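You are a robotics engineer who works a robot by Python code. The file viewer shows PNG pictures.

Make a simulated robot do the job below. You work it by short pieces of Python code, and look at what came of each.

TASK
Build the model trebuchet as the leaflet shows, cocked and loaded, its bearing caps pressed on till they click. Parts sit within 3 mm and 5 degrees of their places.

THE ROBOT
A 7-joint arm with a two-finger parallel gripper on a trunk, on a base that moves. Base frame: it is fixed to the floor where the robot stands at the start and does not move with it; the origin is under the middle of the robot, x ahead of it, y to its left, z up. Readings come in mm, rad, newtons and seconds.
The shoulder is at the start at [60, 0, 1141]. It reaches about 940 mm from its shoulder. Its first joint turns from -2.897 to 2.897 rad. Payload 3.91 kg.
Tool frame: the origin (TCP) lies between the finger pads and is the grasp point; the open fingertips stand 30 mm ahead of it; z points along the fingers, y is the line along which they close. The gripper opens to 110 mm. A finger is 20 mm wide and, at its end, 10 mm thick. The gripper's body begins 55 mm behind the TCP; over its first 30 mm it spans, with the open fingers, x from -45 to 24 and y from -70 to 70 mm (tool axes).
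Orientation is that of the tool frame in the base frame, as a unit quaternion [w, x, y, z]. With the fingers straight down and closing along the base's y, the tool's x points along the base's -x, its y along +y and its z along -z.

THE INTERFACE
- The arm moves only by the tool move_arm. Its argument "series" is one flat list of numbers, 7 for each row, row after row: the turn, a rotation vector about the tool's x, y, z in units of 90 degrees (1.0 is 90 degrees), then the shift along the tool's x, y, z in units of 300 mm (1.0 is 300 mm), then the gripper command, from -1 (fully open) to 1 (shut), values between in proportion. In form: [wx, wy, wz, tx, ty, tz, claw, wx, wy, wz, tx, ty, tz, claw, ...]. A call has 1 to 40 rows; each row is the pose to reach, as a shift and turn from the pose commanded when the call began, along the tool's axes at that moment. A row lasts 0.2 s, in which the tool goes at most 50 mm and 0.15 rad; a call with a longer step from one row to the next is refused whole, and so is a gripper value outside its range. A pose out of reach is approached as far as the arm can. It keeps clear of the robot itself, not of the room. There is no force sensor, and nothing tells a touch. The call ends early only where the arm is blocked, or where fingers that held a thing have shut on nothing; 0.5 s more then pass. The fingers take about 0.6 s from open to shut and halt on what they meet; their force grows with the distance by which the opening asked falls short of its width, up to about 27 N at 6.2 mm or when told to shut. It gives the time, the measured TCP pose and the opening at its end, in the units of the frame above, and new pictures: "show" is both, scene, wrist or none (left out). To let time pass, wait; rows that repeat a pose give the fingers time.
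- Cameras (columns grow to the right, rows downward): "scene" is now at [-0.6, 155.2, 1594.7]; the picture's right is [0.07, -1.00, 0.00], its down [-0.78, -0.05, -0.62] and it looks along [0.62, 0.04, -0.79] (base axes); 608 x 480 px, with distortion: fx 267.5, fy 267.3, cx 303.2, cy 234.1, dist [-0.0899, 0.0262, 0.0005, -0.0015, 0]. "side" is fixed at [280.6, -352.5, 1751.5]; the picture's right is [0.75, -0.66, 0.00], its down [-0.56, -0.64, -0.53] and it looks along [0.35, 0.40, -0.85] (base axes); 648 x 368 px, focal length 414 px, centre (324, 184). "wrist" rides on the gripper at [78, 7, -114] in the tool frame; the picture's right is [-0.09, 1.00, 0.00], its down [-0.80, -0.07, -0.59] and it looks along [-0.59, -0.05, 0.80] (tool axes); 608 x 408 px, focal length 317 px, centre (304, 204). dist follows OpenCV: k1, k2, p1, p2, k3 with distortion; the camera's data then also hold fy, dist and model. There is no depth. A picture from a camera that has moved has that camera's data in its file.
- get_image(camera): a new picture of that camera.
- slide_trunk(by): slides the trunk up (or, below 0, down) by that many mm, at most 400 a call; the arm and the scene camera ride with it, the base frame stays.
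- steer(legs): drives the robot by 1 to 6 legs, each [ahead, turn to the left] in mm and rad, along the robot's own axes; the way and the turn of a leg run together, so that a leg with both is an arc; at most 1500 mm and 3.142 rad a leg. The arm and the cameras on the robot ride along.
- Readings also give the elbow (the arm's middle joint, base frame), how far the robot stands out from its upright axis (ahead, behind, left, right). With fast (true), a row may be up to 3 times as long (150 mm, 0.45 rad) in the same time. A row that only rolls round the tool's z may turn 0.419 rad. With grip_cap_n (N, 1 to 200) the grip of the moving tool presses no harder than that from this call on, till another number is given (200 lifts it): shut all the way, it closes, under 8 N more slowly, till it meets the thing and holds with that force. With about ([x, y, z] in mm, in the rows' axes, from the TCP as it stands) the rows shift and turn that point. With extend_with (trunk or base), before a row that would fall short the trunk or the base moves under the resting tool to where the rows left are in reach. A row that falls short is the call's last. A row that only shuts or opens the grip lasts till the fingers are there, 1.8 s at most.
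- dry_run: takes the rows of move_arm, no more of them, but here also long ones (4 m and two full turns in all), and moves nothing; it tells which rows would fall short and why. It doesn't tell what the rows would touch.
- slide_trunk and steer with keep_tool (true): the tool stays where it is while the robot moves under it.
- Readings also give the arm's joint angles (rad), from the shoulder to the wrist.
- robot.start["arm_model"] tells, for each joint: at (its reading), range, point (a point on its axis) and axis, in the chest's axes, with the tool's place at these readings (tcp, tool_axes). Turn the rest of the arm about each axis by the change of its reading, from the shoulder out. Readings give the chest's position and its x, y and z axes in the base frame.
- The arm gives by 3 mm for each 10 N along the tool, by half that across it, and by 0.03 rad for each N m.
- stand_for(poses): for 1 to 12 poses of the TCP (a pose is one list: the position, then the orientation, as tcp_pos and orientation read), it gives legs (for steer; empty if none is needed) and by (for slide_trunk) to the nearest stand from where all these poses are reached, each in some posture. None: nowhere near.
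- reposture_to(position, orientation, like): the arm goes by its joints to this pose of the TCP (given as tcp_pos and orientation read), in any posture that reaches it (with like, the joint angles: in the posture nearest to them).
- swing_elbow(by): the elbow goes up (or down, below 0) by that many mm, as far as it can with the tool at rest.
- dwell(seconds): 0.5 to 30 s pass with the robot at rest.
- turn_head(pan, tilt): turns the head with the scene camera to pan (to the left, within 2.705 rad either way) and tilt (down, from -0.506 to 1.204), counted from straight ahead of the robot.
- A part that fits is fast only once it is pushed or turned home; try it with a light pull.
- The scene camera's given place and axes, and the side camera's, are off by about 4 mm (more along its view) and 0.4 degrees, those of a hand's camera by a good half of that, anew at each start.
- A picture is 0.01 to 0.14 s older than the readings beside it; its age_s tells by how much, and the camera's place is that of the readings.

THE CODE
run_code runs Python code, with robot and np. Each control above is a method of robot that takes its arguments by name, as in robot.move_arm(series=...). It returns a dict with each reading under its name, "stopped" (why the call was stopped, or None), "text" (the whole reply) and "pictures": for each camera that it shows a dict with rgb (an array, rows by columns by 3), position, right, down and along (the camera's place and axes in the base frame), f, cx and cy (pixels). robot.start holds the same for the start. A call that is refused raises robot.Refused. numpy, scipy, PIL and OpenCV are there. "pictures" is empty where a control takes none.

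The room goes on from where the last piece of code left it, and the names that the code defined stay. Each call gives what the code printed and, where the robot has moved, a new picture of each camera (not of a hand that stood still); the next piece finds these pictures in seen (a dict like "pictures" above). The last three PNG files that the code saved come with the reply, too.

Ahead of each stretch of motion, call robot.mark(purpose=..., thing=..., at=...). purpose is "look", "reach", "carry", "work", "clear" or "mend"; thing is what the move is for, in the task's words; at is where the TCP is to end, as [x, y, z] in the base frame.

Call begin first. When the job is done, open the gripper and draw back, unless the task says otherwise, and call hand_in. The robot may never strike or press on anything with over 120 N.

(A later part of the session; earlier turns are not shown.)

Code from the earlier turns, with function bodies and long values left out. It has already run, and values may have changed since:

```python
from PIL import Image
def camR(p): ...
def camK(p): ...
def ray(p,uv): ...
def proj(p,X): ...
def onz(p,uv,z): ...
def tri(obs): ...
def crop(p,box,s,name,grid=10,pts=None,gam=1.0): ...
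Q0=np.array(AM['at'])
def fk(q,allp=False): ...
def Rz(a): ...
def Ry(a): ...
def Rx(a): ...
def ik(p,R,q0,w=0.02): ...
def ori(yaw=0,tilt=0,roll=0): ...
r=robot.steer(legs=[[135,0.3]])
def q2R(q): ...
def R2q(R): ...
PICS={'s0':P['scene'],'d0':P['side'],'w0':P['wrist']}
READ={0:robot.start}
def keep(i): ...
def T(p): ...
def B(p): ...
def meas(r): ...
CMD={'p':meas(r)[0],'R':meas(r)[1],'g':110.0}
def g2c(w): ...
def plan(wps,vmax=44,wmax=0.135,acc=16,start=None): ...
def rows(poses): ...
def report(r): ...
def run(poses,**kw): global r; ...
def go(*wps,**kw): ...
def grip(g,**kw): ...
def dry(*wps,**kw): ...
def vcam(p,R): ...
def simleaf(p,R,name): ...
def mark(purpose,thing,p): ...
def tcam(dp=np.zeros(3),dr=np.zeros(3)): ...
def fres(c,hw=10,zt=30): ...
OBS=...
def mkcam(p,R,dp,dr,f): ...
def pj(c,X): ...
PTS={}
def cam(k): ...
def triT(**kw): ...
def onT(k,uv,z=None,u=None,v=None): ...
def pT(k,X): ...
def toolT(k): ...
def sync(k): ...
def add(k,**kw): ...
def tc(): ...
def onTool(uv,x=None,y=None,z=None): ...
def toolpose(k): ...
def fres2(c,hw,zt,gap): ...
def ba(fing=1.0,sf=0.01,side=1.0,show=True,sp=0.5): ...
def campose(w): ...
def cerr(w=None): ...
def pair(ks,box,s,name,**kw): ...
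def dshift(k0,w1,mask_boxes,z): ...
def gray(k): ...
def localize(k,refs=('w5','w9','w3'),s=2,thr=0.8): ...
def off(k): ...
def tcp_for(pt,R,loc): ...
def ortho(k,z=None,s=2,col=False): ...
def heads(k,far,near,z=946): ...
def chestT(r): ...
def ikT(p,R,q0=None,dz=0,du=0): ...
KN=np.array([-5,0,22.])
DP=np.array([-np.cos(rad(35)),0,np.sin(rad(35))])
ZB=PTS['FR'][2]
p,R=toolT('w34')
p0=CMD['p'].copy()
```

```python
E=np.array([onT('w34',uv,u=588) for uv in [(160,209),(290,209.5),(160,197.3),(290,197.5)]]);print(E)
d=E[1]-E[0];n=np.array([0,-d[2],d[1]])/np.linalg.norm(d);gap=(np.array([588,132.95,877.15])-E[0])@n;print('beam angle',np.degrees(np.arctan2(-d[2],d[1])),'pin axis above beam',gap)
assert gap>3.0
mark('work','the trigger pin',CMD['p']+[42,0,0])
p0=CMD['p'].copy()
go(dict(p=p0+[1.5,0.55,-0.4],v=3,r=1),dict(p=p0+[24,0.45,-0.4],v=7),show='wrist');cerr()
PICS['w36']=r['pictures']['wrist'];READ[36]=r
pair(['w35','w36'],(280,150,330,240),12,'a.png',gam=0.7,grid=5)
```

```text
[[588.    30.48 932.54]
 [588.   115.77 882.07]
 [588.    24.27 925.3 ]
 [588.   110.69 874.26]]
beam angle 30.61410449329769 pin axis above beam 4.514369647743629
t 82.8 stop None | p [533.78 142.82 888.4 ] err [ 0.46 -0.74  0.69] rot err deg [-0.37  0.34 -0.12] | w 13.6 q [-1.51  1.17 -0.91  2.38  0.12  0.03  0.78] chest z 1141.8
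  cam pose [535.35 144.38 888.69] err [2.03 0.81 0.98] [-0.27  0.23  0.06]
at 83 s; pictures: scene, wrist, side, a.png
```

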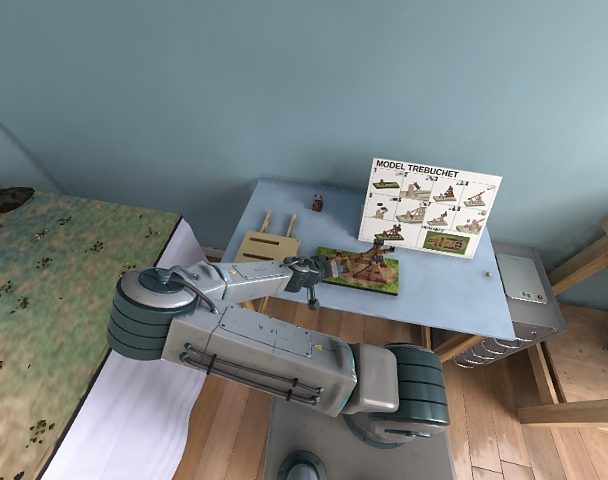

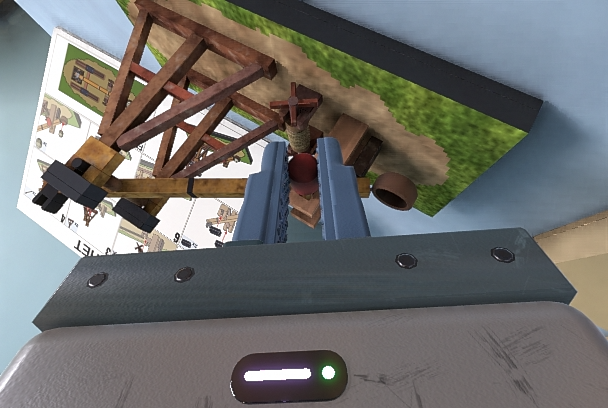

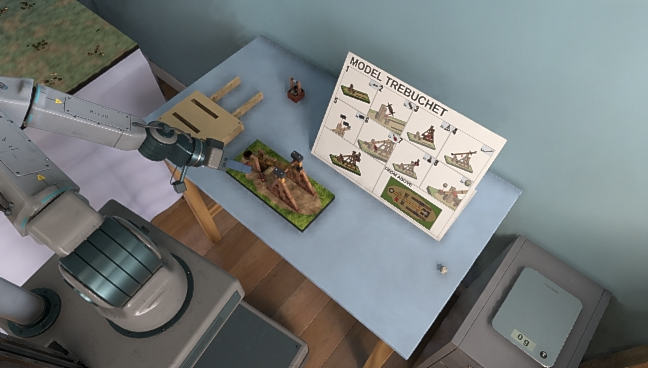

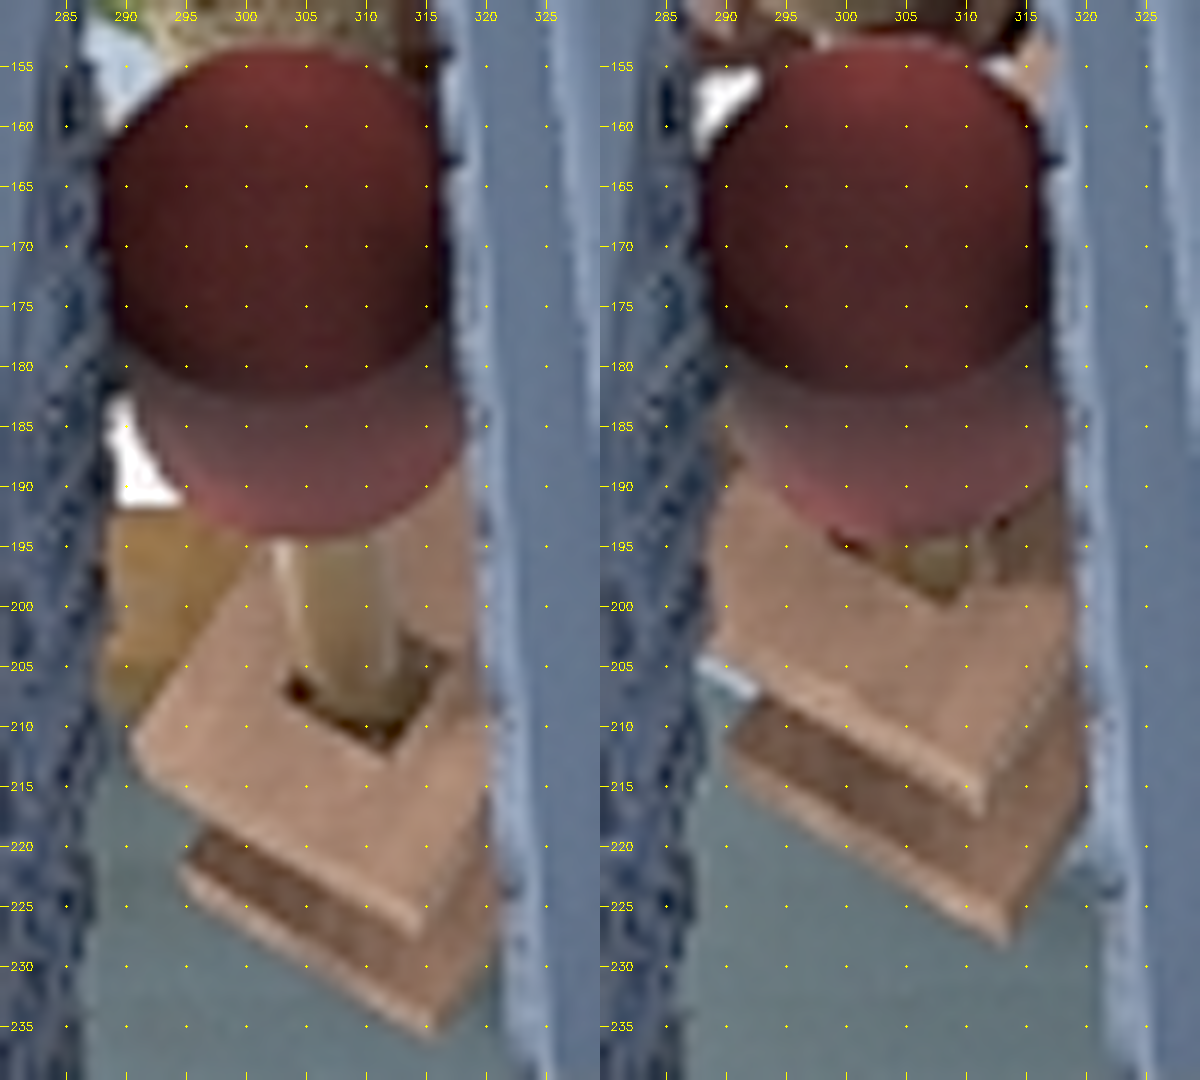

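```python
BXp=[(330,60,520,150),(200,10,330,90),(400,140,480,200)]
def knobrows(w):
    im=w['rgb'].astype(float);g=im[146:200,301:306].mean(1);q=g[:,0]/(g[:,1]+1);return (q*10).round().astype(int).tolist()
p0=CMD['p'].copy()
go(dict(p=p0+[8,-0.03,0],v=5),show='wrist');cerr()
PICS['w37']=r['pictures']['wrist'];READ[37]=r
d=dshift('w36',PICS['w37'],BXp,ZB);print(d)
a=PICS['w36']['rgb'][155:193,292:315].astype(np.float32)[...,0];b=PICS['w37']['rgb'][155:193,292:315].astype(np.float32)[...,0]
print(np.corrcoef(a.ravel(),b.ravel())[0,1])
pair(['w36','w37'],(280,145,330,235),12,'a.png',gam=0.7,grid=5)
```

```text
t 83.7 stop None | p [542.12 143.77 889.8 ] err [0.8  0.24 2.09] rot err deg [-0.27  0.23 -0.06] | w 13.6 q [-1.49  1.17 -0.91  2.37  0.11  0.03  0.77] chest z 1141.8
  cam pose [542.62 143.97 890.34] err [1.3  0.44 2.62] [-0.23  0.14  0.09]
(array([ 7.64, -0.16,  0.01]), 148, np.float64(0.11796182269482358))
0.8256142672298064
at 84 s; pictures: scene, wrist, side, a.png
```

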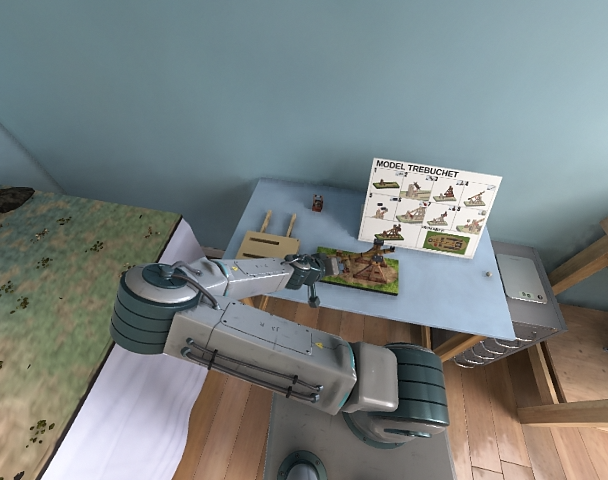

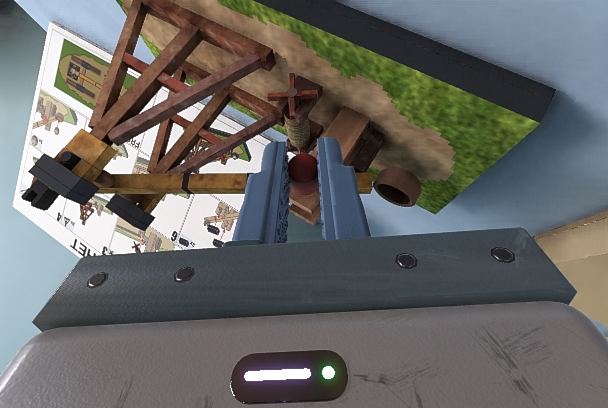

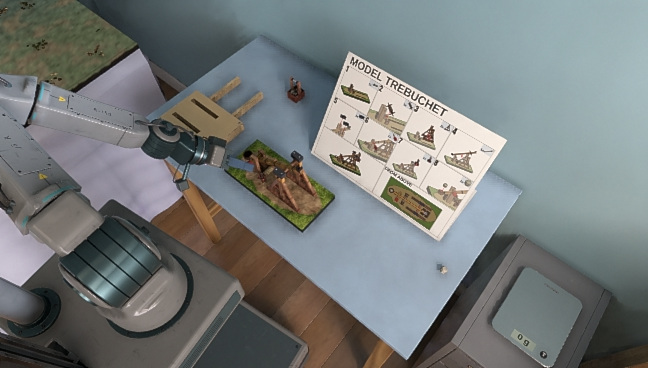

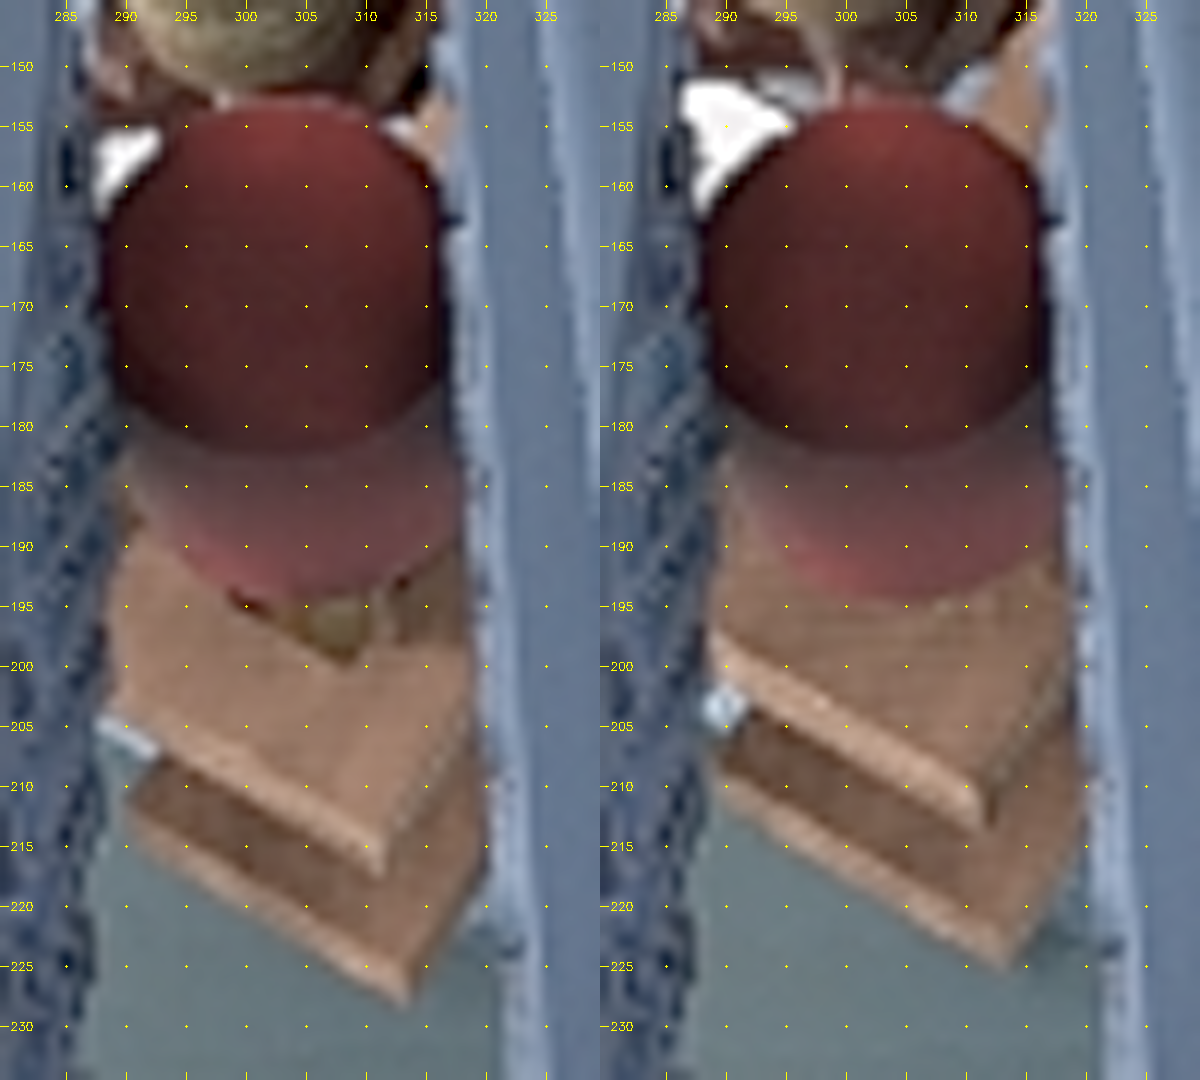

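```python
p0=CMD['p'].copy()
go(dict(p=p0+[10.3,-0.04,0],v=5),show='wrist');cerr()
PICS['w38']=r['pictures']['wrist'];READ[38]=r
print(dshift('w37',PICS['w38'],BXp,ZB))
for k in ('w34','w37','w38'):
    if k!='w34': localize(k,thr=0.6)
    p,R=toolT(k);print(k,p+R@KN)
pair(['w37','w38'],(280,145,330,235),12,'a.png',gam=0.7,grid=5)
```

```text
t 84.5 stop None | p [550.8  143.66 889.  ] err [-0.82  0.16  1.29] rot err deg [-0.3   0.37  0.02] | w 13.6 q [-1.47  1.17 -0.91  2.35  0.1   0.03  0.76] chest z 1141.8
  cam pose [549.66 143.08 889.57] err [-1.97 -0.41  1.86] [-0.39  0.35  0.1 ]
(array([ 8.  , -0.31,  0.09]), 139, np.float64(0.15223638064387757))
w34 [512.63 132.17 878.54]
loc w37 365 pts; shift [-0.54 -2.06 -0.59] [-0.1  -0.1   0.05] med res px 0.13 -> [541.98 141.88 889.64]
w37 [558.66 133.07 877.26]
loc w38 337 pts; shift [ 0.11 -1.59  0.36] [ 0.   -0.12  0.02] med res px 0.13 -> [550.   141.61 889.82]
w38 [566.63 132.8  877.39]
at 85 s; pictures: scene, wrist, side, a.png
```

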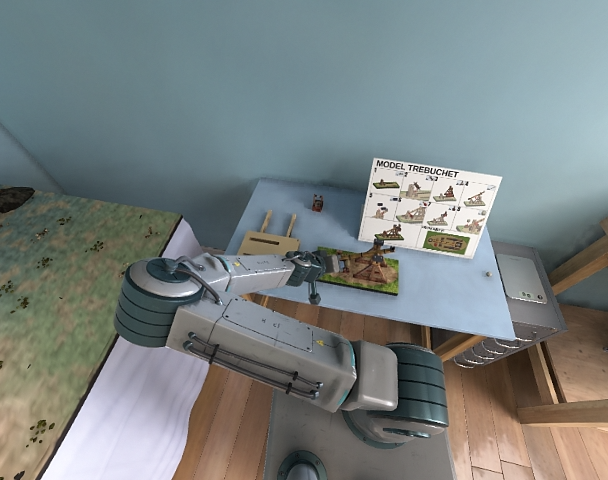

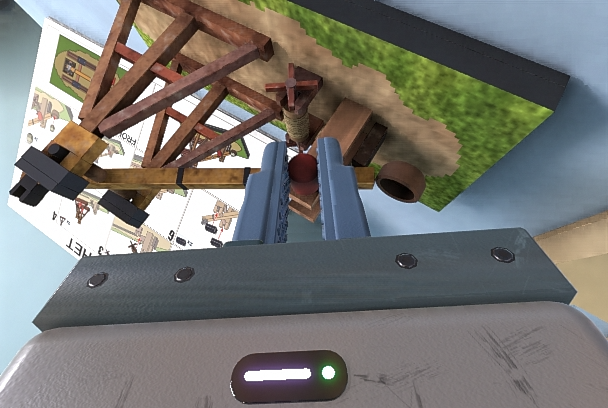

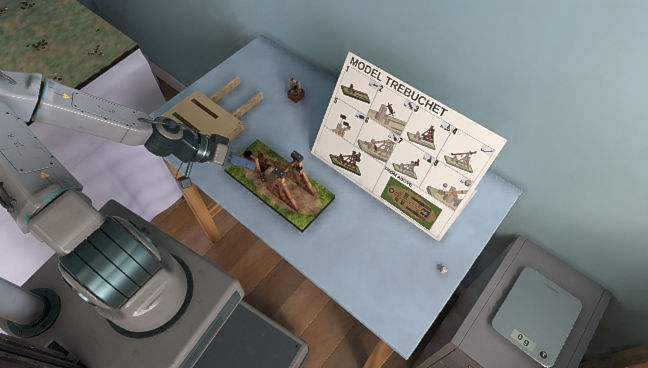

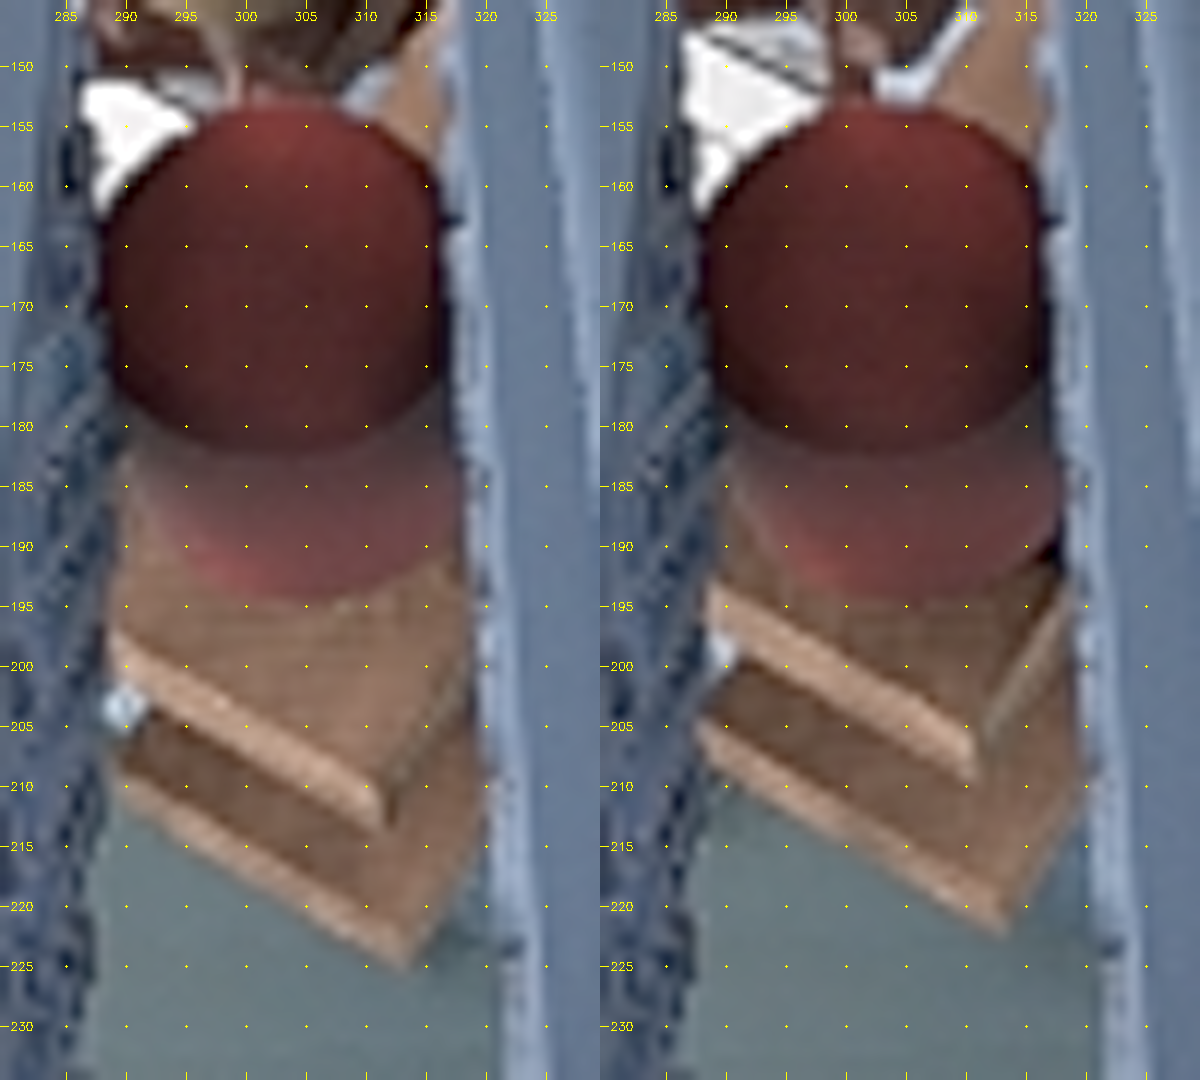

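```python
keep(38)
mark('clear','the trigger pin',CMD['p']-CMD['R'][:,2]*50)
p1=CMD['p']+[-2.2,0,0]
run([(p1,CMD['R'],0),(p1,CMD['R'],27)])
crop(PICS['d38'],(278,70,312,106),18,'/tmp/1.bmp',grid=5,gam=0.7);crop(PICS['s38'],(300,184,334,220),18,'/tmp/2.bmp',grid=5,gam=0.7)
Image.fromarray(np.hstack([np.array(Image.open(f'/tmp/{i}.bmp')) for i in (1,2)])).save('a.png')
crop(PICS['w0'],(555,245,608,305),14,'b.png',grid=5,gam=0.7)
crop(PICS['w30'],(185,62,255,145),9,'/tmp/1.bmp',grid=5,gam=0.5);crop(PICS['w34'],(68,170,138,253),9,'/tmp/2.bmp',grid=5,gam=0.5)
Image.fromarray(np.hstack([np.array(Image.open(f'/tmp/{i}.bmp')) for i in (1,2)])).save('c.png')
```

```text
t 85.2 stop None | p [550.97 143.43 888.8 ] err [ 1.55 -0.07  1.09] rot err deg [-0.13 -0.01 -0.06] | w 26.9 q [-1.47  1.18 -0.92  2.35  0.11  0.02  0.76] chest z 1141.8
at 85 s; pictures: scene, wrist, side, a.png, b.png, c.png
```

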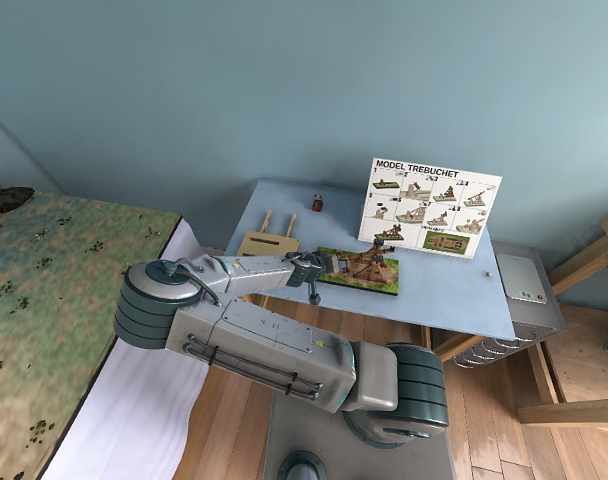

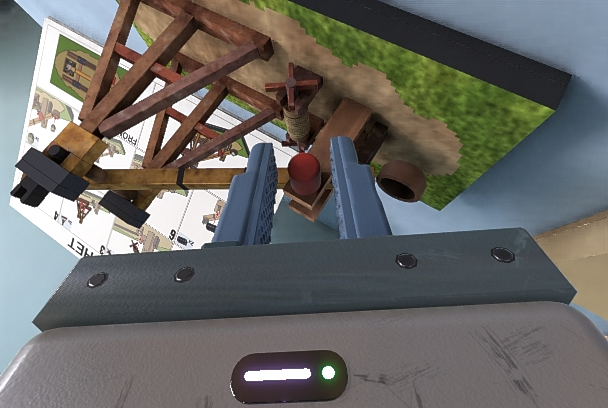

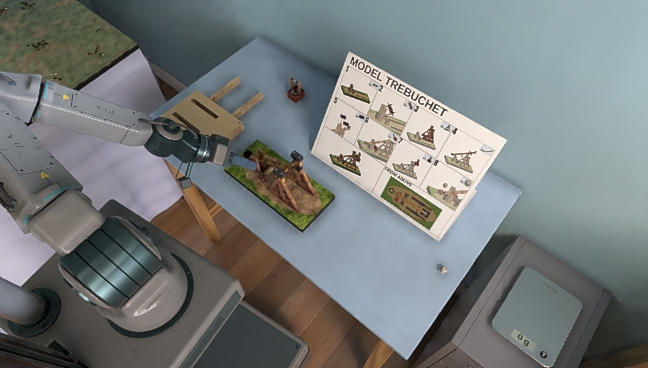

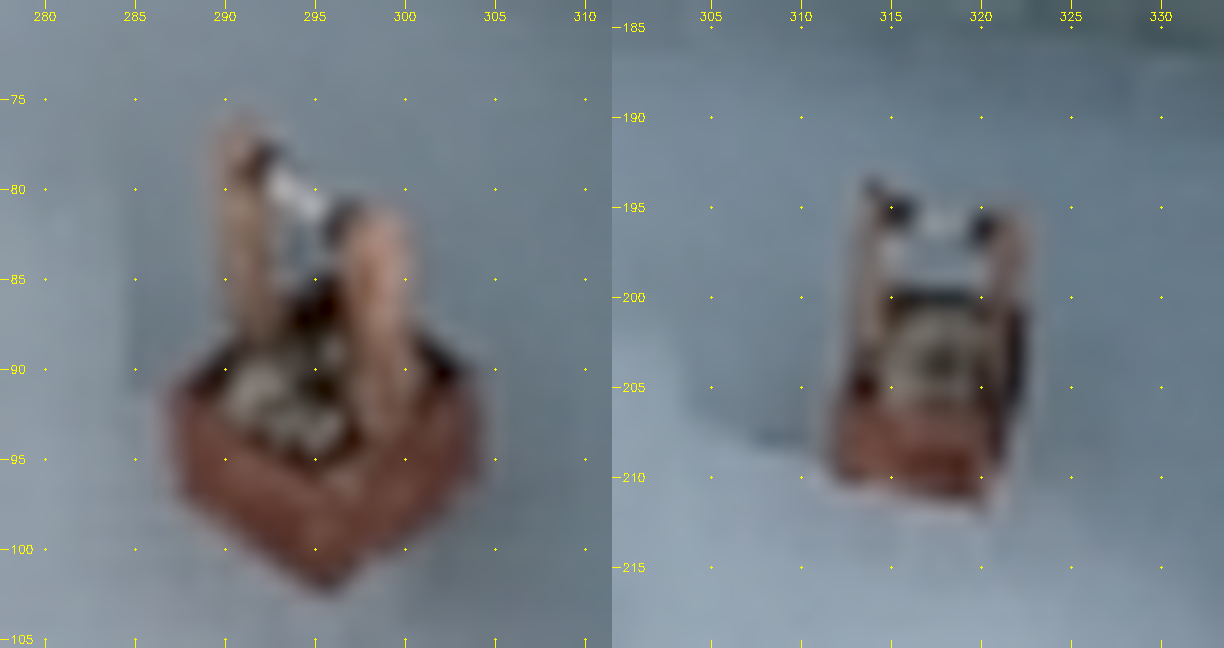

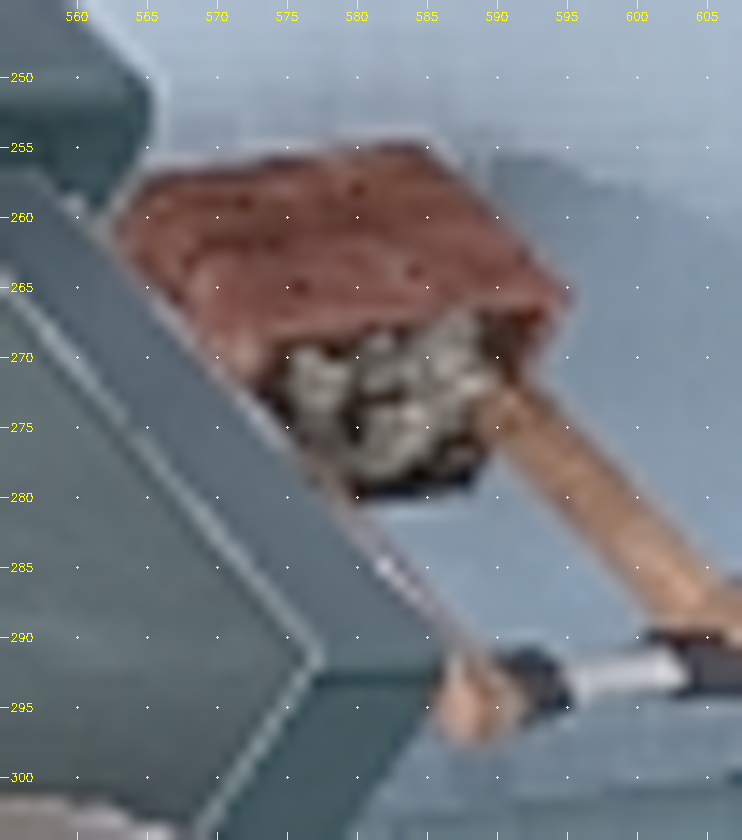

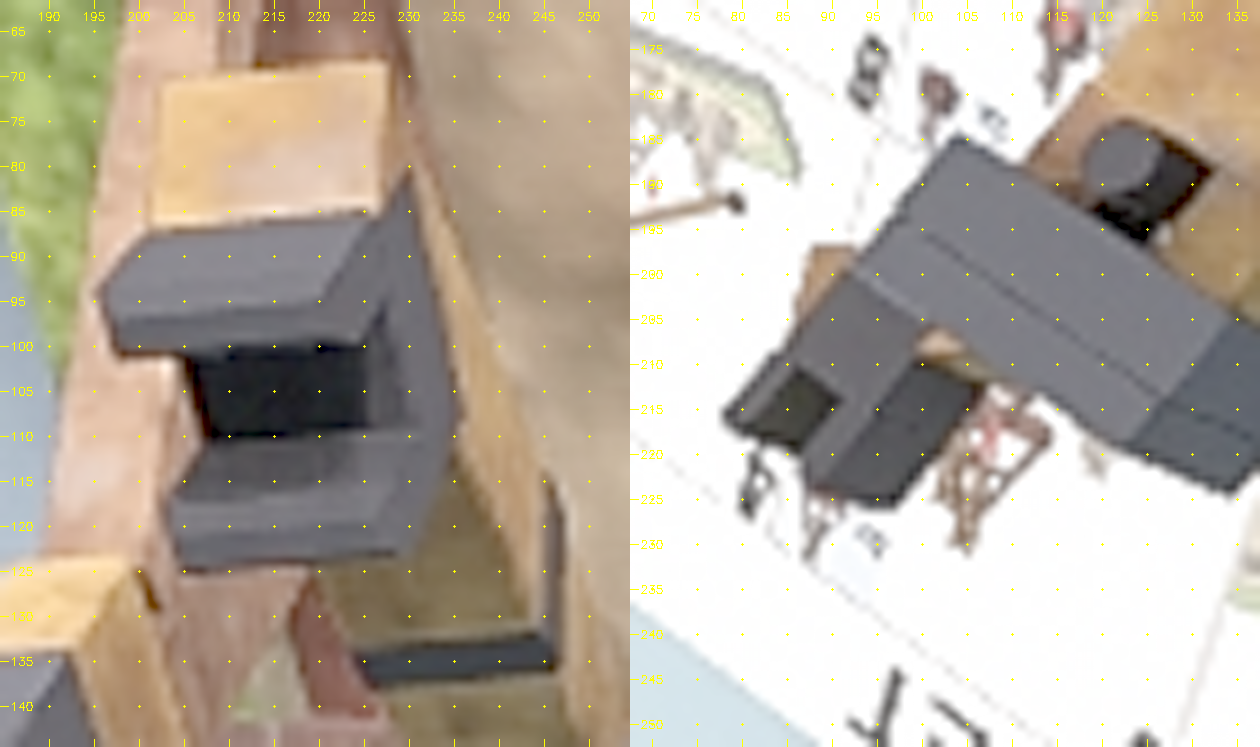

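```python
keep(39)
print('bar',triT(d1=(294,80.3),s6=(317.7,195.8),w0=(599.3,292.5)))
zb=PTS['FRb'][2]+0.8
for k,l in (('w0',[(564.5,257.3),(584.5,254.3)]),('d1',[(287,96.8),(295.7,102.8),(304.3,95)]),('s6',[(311.3,210.5),(320.5,211.7)]),('w16',[(118.5,9.5)])): print(k,[onT(k,uv,zb) for uv in l])
print('fork',triT(w30=(228.8,123.2),w22=(379,94.8)),triT(w30=(204.7,125.3),w22=(357.5,97.3)),triT(w30=(222.3,99.3),w22=(380.7,72.5)),triT(w30=(197.5,101.3),w22=(358.5,74.5)),triT(w30=(229,109.3),w22=(376.7,83)))
print('fork side',[onT('w34',uv,u=588) for uv in [(77.7,215.8),(85.5,209.8),(91.3,214.7),(86.5,222),(88,223.5),(99.7,209.8),(88,196.8),(85.8,203)]])
Rc=ori(5)
p0=CMD['p'].copy();z=CMD['R'][:,2]
for tgt in [(850,249,930),(850,249,895)]:
    print(ikT(tgt,Rc,Q0))
    dry(dict(p=p0-z*20,v=20),dict(p=p0-z*60+[0,0,25],r=(30,40)),dict(p=(800,245,965),R=Rc,g=62,r=(60,25)),dict(p=tgt))
```

```text
bar (array([858.24, 247.37, 871.19]), [[-0.2, 0.2], [-0.1, -0.1], [-0.4, 0.4]])
w0 [array([841.97, 233.14, 801.  ]), array([842.36, 266.85, 801.  ])]
d1 [array([843.67, 268.14, 801.  ]), array([842.39, 231.03, 801.  ]), array([883.54, 232.02, 801.  ])]
s6 [array([841.11, 267.26, 801.  ]), array([842.08, 229.73, 801.  ])]
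w16 [array([842.38, 265.79, 801.  ])]
fork (array([587.95, -10.32, 972.87]), [[-0.0, -0.2], [0.0, 0.2]]) (array([597.09, -10.44, 973.37]), [[0.0, 0.2], [-0.0, -0.1]]) (array([587.9 , -19.66, 973.81]), [[0.0, 0.0], [-0.0, -0.0]]) (array([596.85, -19.86, 974.11]), [[0.0, 0.2], [-0.0, -0.1]]) (array([588.05, -13.72, 967.49]), [[-0.0, -0.1], [0.0, 0.1]])
fork side [array([588.  , -22.41, 970.48]), array([588.  , -20.47, 963.71]), array([588.  , -13.55, 964.15]), array([588.  , -12.68, 970.38]), array([588.  , -10.79, 970.61]), array([588.  , -10.52, 957.77]), array([588.  , -26.46, 954.89]), array([588.  , -24.3 , 959.55])]
(array([-0.21,  1.18, -0.  ,  0.83,  0.  ,  1.13,  0.27]), np.float64(0.0), np.float64(0.0))
12 rows
every row is in reach
(array([-0.21,  1.24, -0.  ,  0.82,  0.  ,  1.08,  0.27]), np.float64(0.0), np.float64(0.0))
13 rows
every row is in reach
at 85 s; pictures: scene, wrist, side
```

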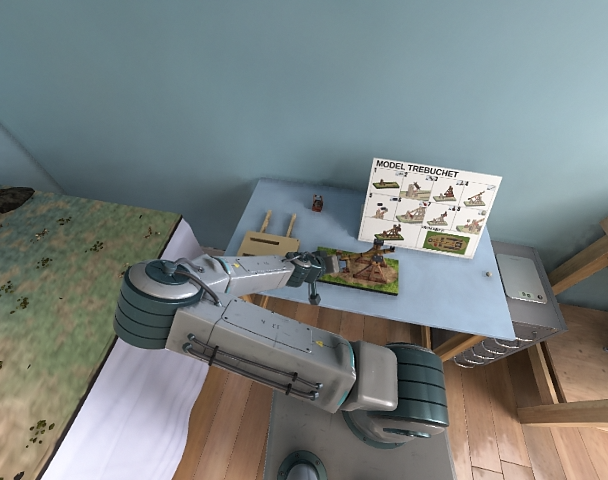

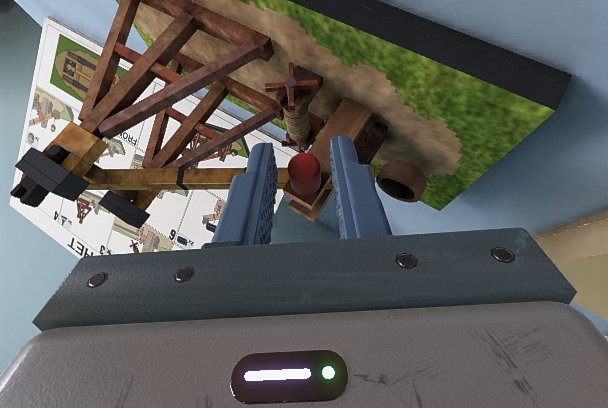

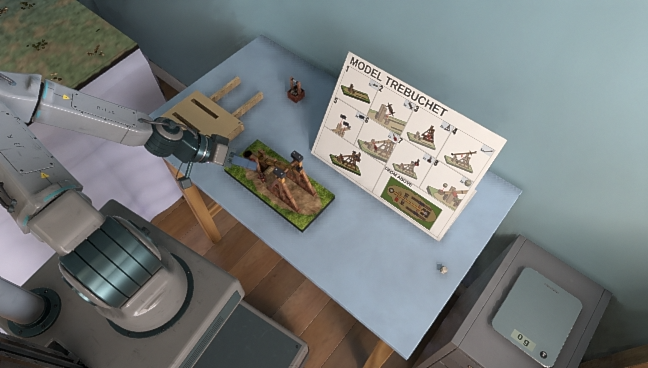

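```python
p0=CMD['p'].copy();z=CMD['R'][:,2]
wps=[dict(p=p0-z*20,v=20),dict(p=p0-z*50+[0,0,45],r=(35,50)),dict(p=(840,247,975),R=ori(0),g=62,r=(60,25)),dict(p=(857,249,925),v=25)]
for p,R,g in plan(wps): print(p,p+R@[0,0,30])
dry(*wps)
mark('reach','the counterweight',(860,249,885))
go(*wps)
```

```text
[542.62 149.12 895.7 ] [559.77 134.95 875.57]
[534.36 155.94 914.94] [551.5  141.77 894.81]
[529.49 164.67 950.14] [546.44 150.62 929.76]
[564.87 178.11 967.39] [579.93 165.28 944.84]
[607.31 188.76 968.63] [620.24 177.45 944.03]
[649.77 199.38 969.79] [660.44 189.8  943.44]
[692.23 210.01 970.95] [700.56 202.33 943.18]
[734.68 220.64 972.12] [740.62 215.02 943.25]
[777.14 231.27 973.28] [780.67 227.84 943.69]
[816.73 241.04 971.37] [818.08 239.7  941.43]
[844.7  247.39 957.6 ] [844.77 247.33 927.6 ]
[853.49 248.59 935.32] [853.49 248.59 905.32]
[857. 249. 925.] [857. 249. 895.]
13 rows
every row is in reach
t 88.3 stop None | p [856.02 249.97 924.6 ] err [-0.98  0.97 -0.4 ] rot err deg [0.   0.   0.12] | w 61.8 q [-0.32  1.24 -0.32  0.76  0.33  1.18  0.22] chest z 1141.8
at 88 s; pictures: scene, wrist, side
```

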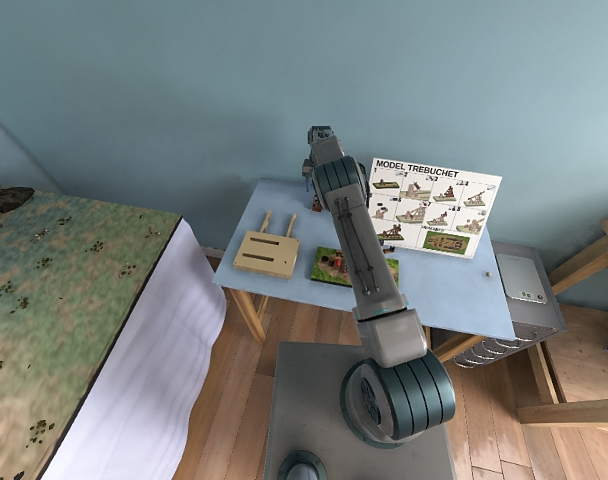

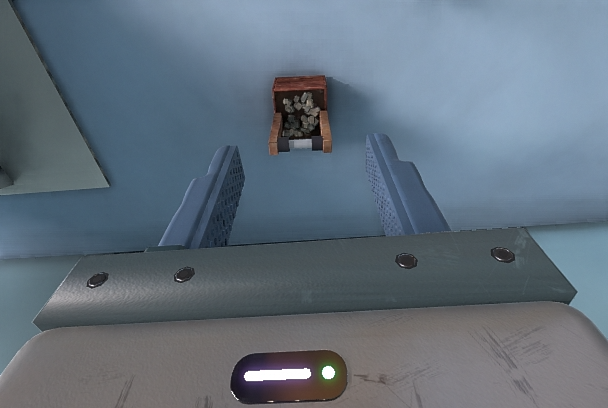

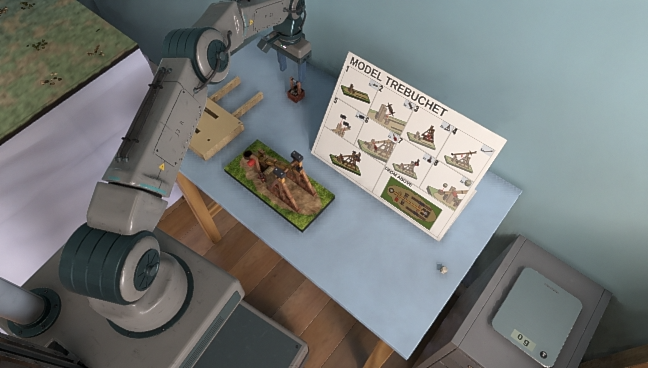

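```python
keep(40);cerr(PICS['w40'])
crop(PICS['w40'],(255,65,345,165),11,'a.png',grid=5,gam=0.6)
crop(PICS['d40'],(230,135,320,215),11,'b.png',gam=0.7)
```

```text
cam pose [857.93 250.57 925.03] err [0.93 1.57 0.03] [-0.02 -0.11  0.12]
at 88 s; pictures: a.png, b.png
```

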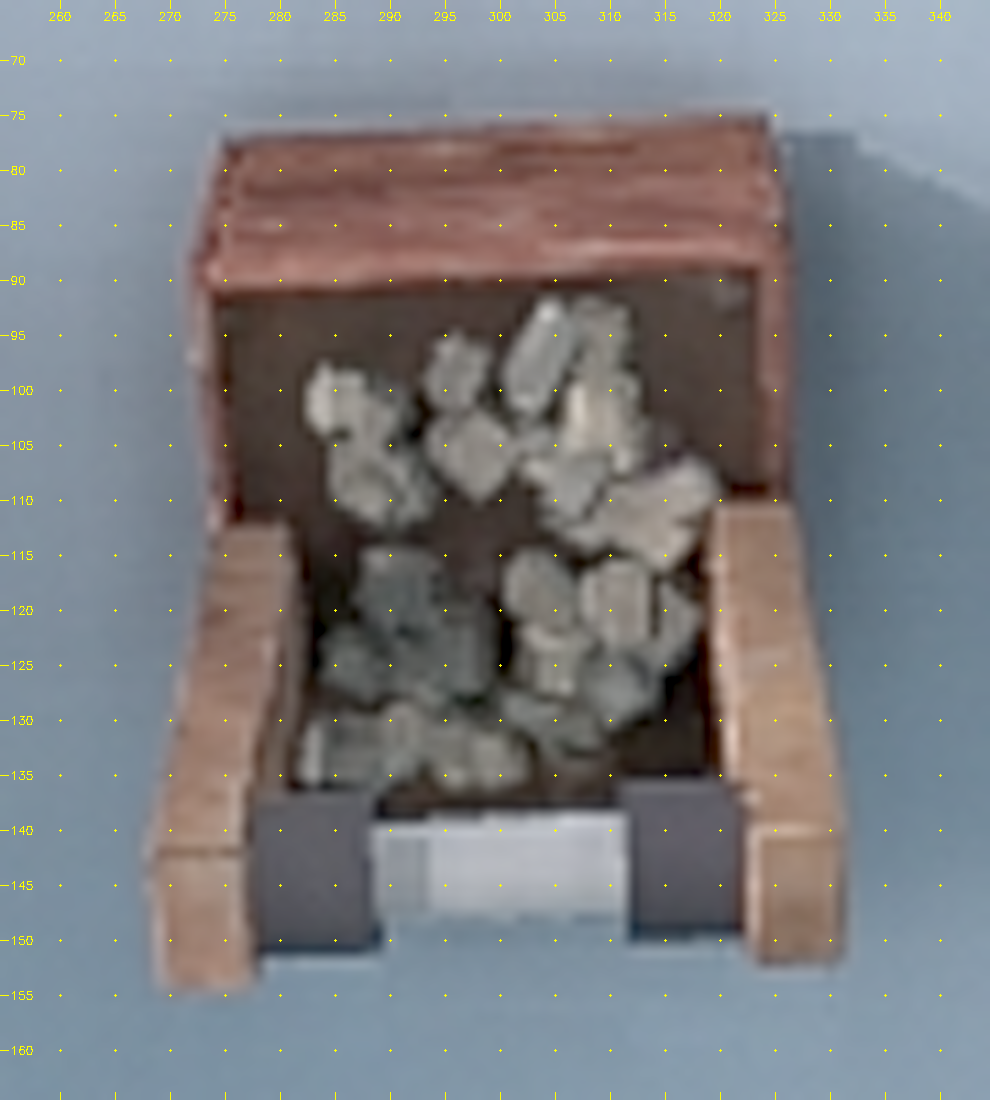

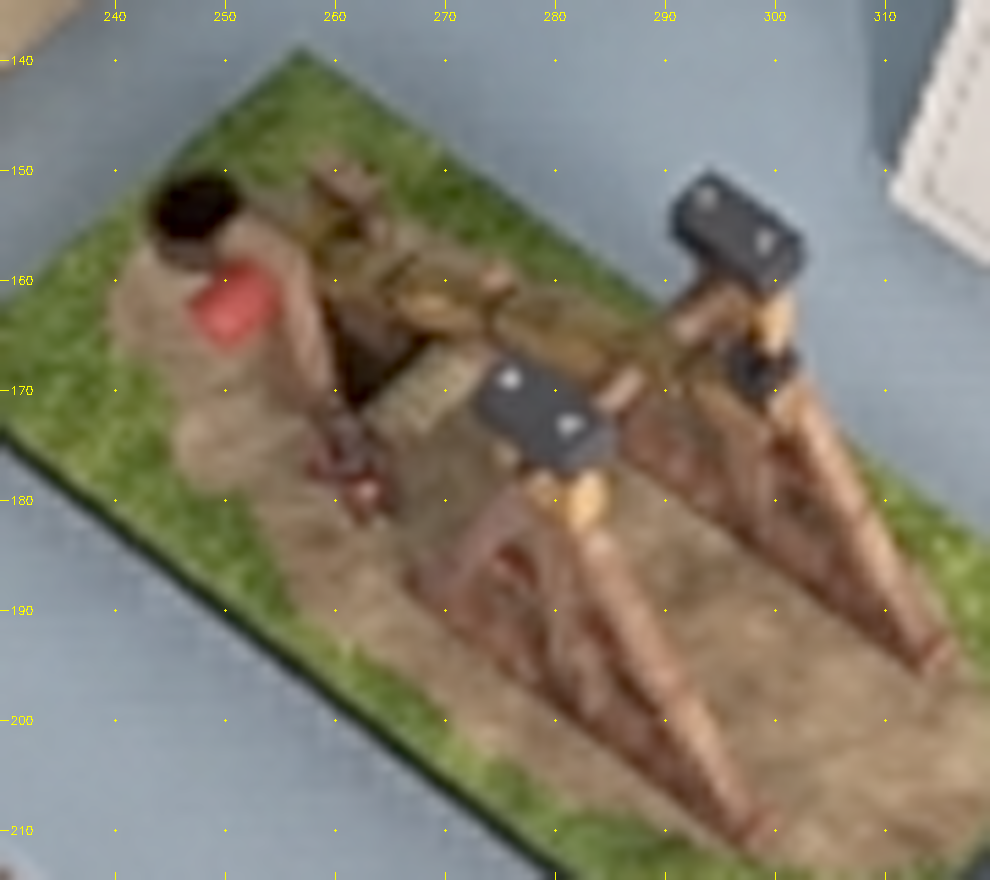

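```python
print(triT(w40=(300.2,143.4),w0=(599.3,292.5),d1=(294,80.3),s6=(317.7,195.8)))
X=np.array([onT('w40',uv,801.5) for uv in [(274.7,77),(324.3,74.6)]]);print(X,np.degrees(np.arctan2(-(X[1]-X[0])[0],(X[1]-X[0])[1])))
for z in (870,872):
    X=np.array([onT('w40',uv,z) for uv in [(288.7,143.9),(311.7,142.9),(300,138.7),(300.4,148.1),(283,136.5),(283.5,151.4)]]);print(X)
    X=np.array([onT('w40',uv,z+4.5) for uv in [(267.7,142.7),(331.6,139.8),(269,154.8),(331.4,152)]]);print(X,X.mean(0),np.degrees(np.arctan2(-(X[1]+X[3]-X[2]-X[0])[0],(X[1]+X[3]-X[2]-X[0])[1])))
print('box top',onT('w40',(272,88.3),u=842.3),onT('w40',(326.3,86),u=842.3),onT('w40',(278,112),u=856),off('w40'))
```

```text
(array([860.2 , 248.39, 869.82]), [[-0.6, -1.9], [-0.7, 0.4], [0.0, 0.1], [-0.3, -0.2]])
[[841.1  231.65 801.5 ]
 [842.64 267.14 801.5 ]] -2.4908608105265837
[[861.06 241.98 870.  ]
 [861.63 255.3  870.  ]
 [858.4  248.82 870.  ]
 [864.34 248.48 870.  ]
 [856.18 239.29 870.  ]
 [865.58 238.36 870.  ]]
[[857.09 230.73 874.5 ]
 [858.55 266.61 874.5 ]
 [864.7  230.28 874.5 ]
 [866.14 266.21 874.5 ]] [861.62 248.46 874.5 ] -2.312578367521613
[[860.09 242.17 872.  ]
 [860.65 255.34 872.  ]
 [857.47 248.93 872.  ]
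 [863.34 248.59 872.  ]
 [855.27 239.51 872.  ]
 [864.56 238.6  872.  ]]
[[856.15 231.07 876.5 ]
 [857.59 266.5  876.5 ]
 [863.66 230.62 876.5 ]
 [865.09 266.11 876.5 ]] [860.62 248.57 876.5 ] -2.3125783675215152
box top [842.3  231.32 823.83] [842.3  266.97 829.65] [856.   233.89 831.01] [ 0.55  1.45 -0.05]
at 88 s; pictures: none, as the robot has not moved
```

```python
o=off('w40');tg=np.array([861,248.5,886])-o
go(dict(p=tg+[0,0,22],R=ori(-2.5),r=8,v=22),dict(p=tg,v=16,g=52))
grip(0)
```

```text
t 89.3 stop None | p [861.61 244.86 883.6 ] err [ 1.16 -2.19 -2.45] rot err deg [-0.09  0.24  0.1 ] | w 52.0 q [-0.31  1.32 -0.32  0.71  0.34  1.15  0.27] chest z 1141.8
t 89.9 stop None | p [861.69 245.36 883.9 ] err [ 1.23 -1.7  -2.15] rot err deg [-0.09  0.24  0.21] | w 35.4 q [-0.31  1.32 -0.32  0.71  0.34  1.15  0.27] chest z 1141.8
at 90 s; pictures: scene, wrist, side
```

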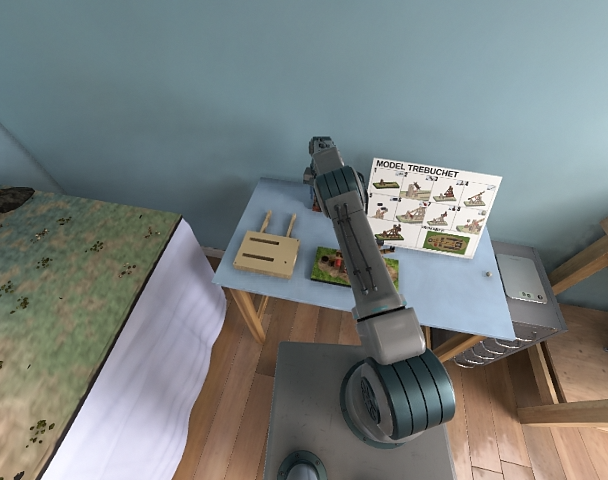

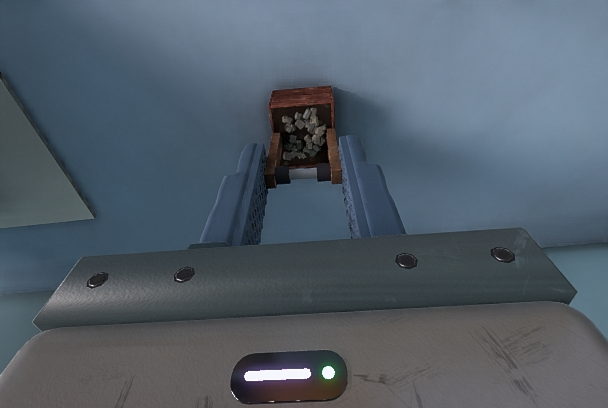

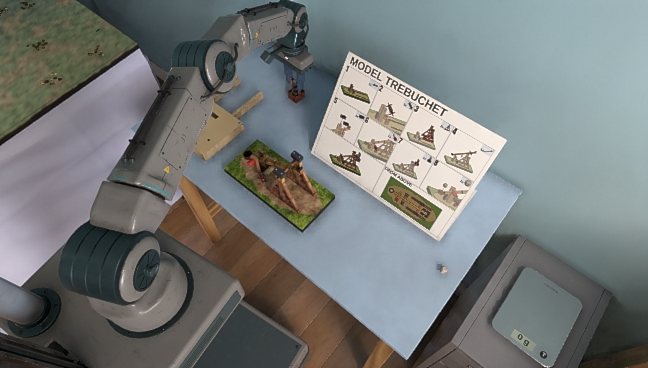

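```python
keep(41);cerr(PICS['w41'])
p,R=toolT('w41');BAR=R.T@(np.array([861,p[1],870.3])-p);print(BAR,onTool((303.3,173.7),z=BAR[2]))
BAR=np.array([onTool((303.3,173.7),z=BAR[2])[0],0,BAR[2]])
Rt=ori(89.7,-14)
p0=CMD['p'].copy()
wps=[dict(p=p0+[0,0,14],v=14,r=5),dict(p=(800,235,950),r=(30,40)),dict(p=(705,40,1000),R=ori(50,-5),r=60),dict(p=tcp_for((680,-85,984),Rt,BAR),R=ori(78,-11),r=(45,35)),dict(p=tcp_for((592.7,-85,981),Rt,BAR),R=Rt,r=(35,25)),dict(p=tcp_for((592.7,-42,980),Rt,BAR),v=18)]
ps=plan(wps,vmax=38,wmax=0.13,acc=12)
for p,R,g in ps: print(p+R@BAR,p+R@(BAR+[0,0,69]))
dry(*wps)
mark('carry','the counterweight',tcp_for((592.7,-16.5,967),ori(89.7),BAR))
run(ps)
```

```text
cam pose [861.88 245.74 884.34] err [ 1.43 -1.31 -1.71] [-0.1   0.12  0.15]
[ 0.81 -0.01 13.96] [ 0.54  0.44 13.96]
[859.89 247.07 881.89] [859.89 247.07 812.89]
[846.96 244.49 896.8 ] [846.96 244.49 827.8 ]
[822.24 239.56 917.23] [822.24 239.56 848.23]
[795.72 222.66 937.2 ] [795.35 222.48 868.21]
[779.71 194.7  946.34] [778.59 194.08 877.35]
[766.22 167.08 953.38] [764.41 165.92 884.42]
[752.75 139.45 960.43] [750.33 137.66 891.5 ]
[739.3  111.81 967.48] [736.36 109.32 898.59]
[725.89  84.16 974.54] [722.51  80.9  905.7 ]
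[713.44  55.87 980.52] [709.72  51.62 911.76]
[703.19  26.22 984.1 ] [699.25  20.51 915.45]
[695.18  -4.75 985.24] [691.24 -12.35 916.77]
[688.77 -36.57 984.7 ] [685.11 -46.33 916.49]
[679.45 -66.41 984.03] [676.38 -78.31 916.14]
[652.56 -83.93 982.95] [650.55 -98.02 915.43]
[615.78 -83.95 981.73] [614.91 -99.69 914.55]
[594.16 -69.2  980.68] [594.02 -85.84 913.72]
[592.7  -50.94 980.21] [592.61 -67.63 913.26]
[592.7 -42.  980. ] [592.61 -58.69 913.05]
18 rows
every row is in reach
t 94.2 stop None | p [593.88 -38.06 994.5 ] err [1.16 0.04 1.09] rot err deg [ 0.02  0.19 -0.19] | w 35.4 q [-0.06  0.42 -0.22  2.19 -0.29  0.57 -1.32] chest z 1141.4
at 94 s; pictures: scene, wrist, side
```

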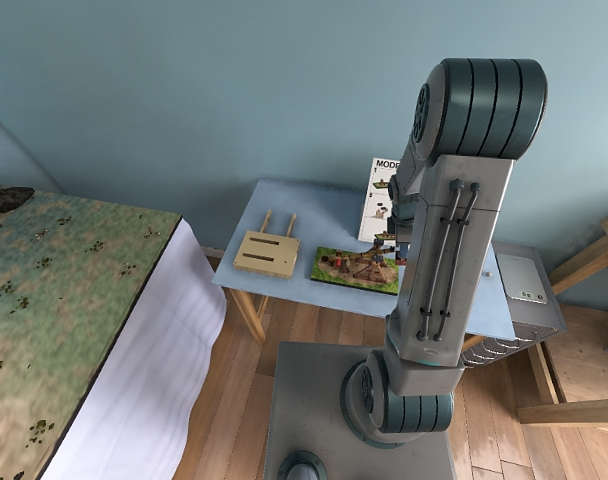

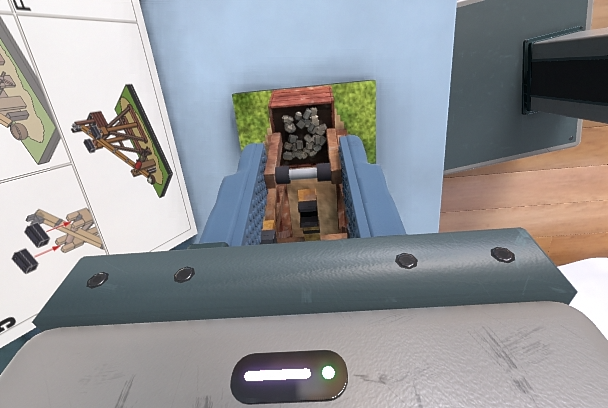

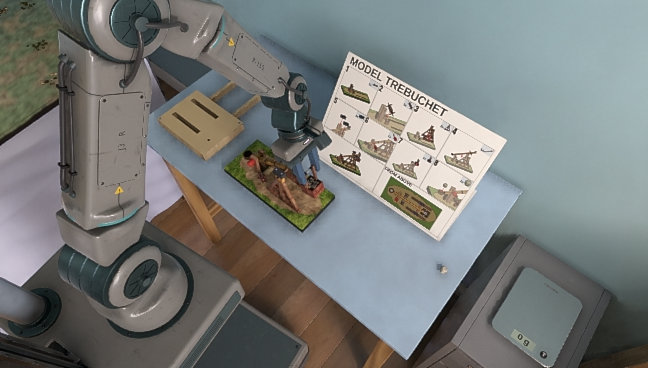

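```python
keep(42);cerr(PICS['w42']);localize('w42',thr=0.7)
for k in ('w22','w27','w30'): localize(k,thr=0.7)
crop(PICS['w42'],(260,145,350,245),11,'a.png',grid=5,gam=0.55)
crop(np.rot90(PICS['w42']['rgb'][70:210,60:185],-1),(0,0,140,125),8,'b.png',grid=0,gam=0.7)
```

```text
cam pose [591.68 -37.14 995.54] err [-1.04  0.97  2.12] [ 0.06  0.33 -0.2 ]
loc w42 74 pts; shift [ 0.49 -1.83 -0.3 ] [-0.02 -0.02  0.03] med res px 0.12 -> [592.61 -39.16 995.03]
loc w22 425 pts; shift [-0.38 -0.93  1.16] [0.   0.05 0.09] med res px 0.13 -> [623.67  21.11 993.37]
loc w27 328 pts; shift [-0.45 -0.95  0.54] [0.02 0.01 0.02] med res px 0.22 -> [562.15  20.84 992.58]
loc w30 418 pts; shift [-0.23 -1.53  0.72] [0.08 0.01 0.  ] med res px 0.19 -> [563.1   22.72 973.37]
at 94 s; pictures: a.png, b.png
```

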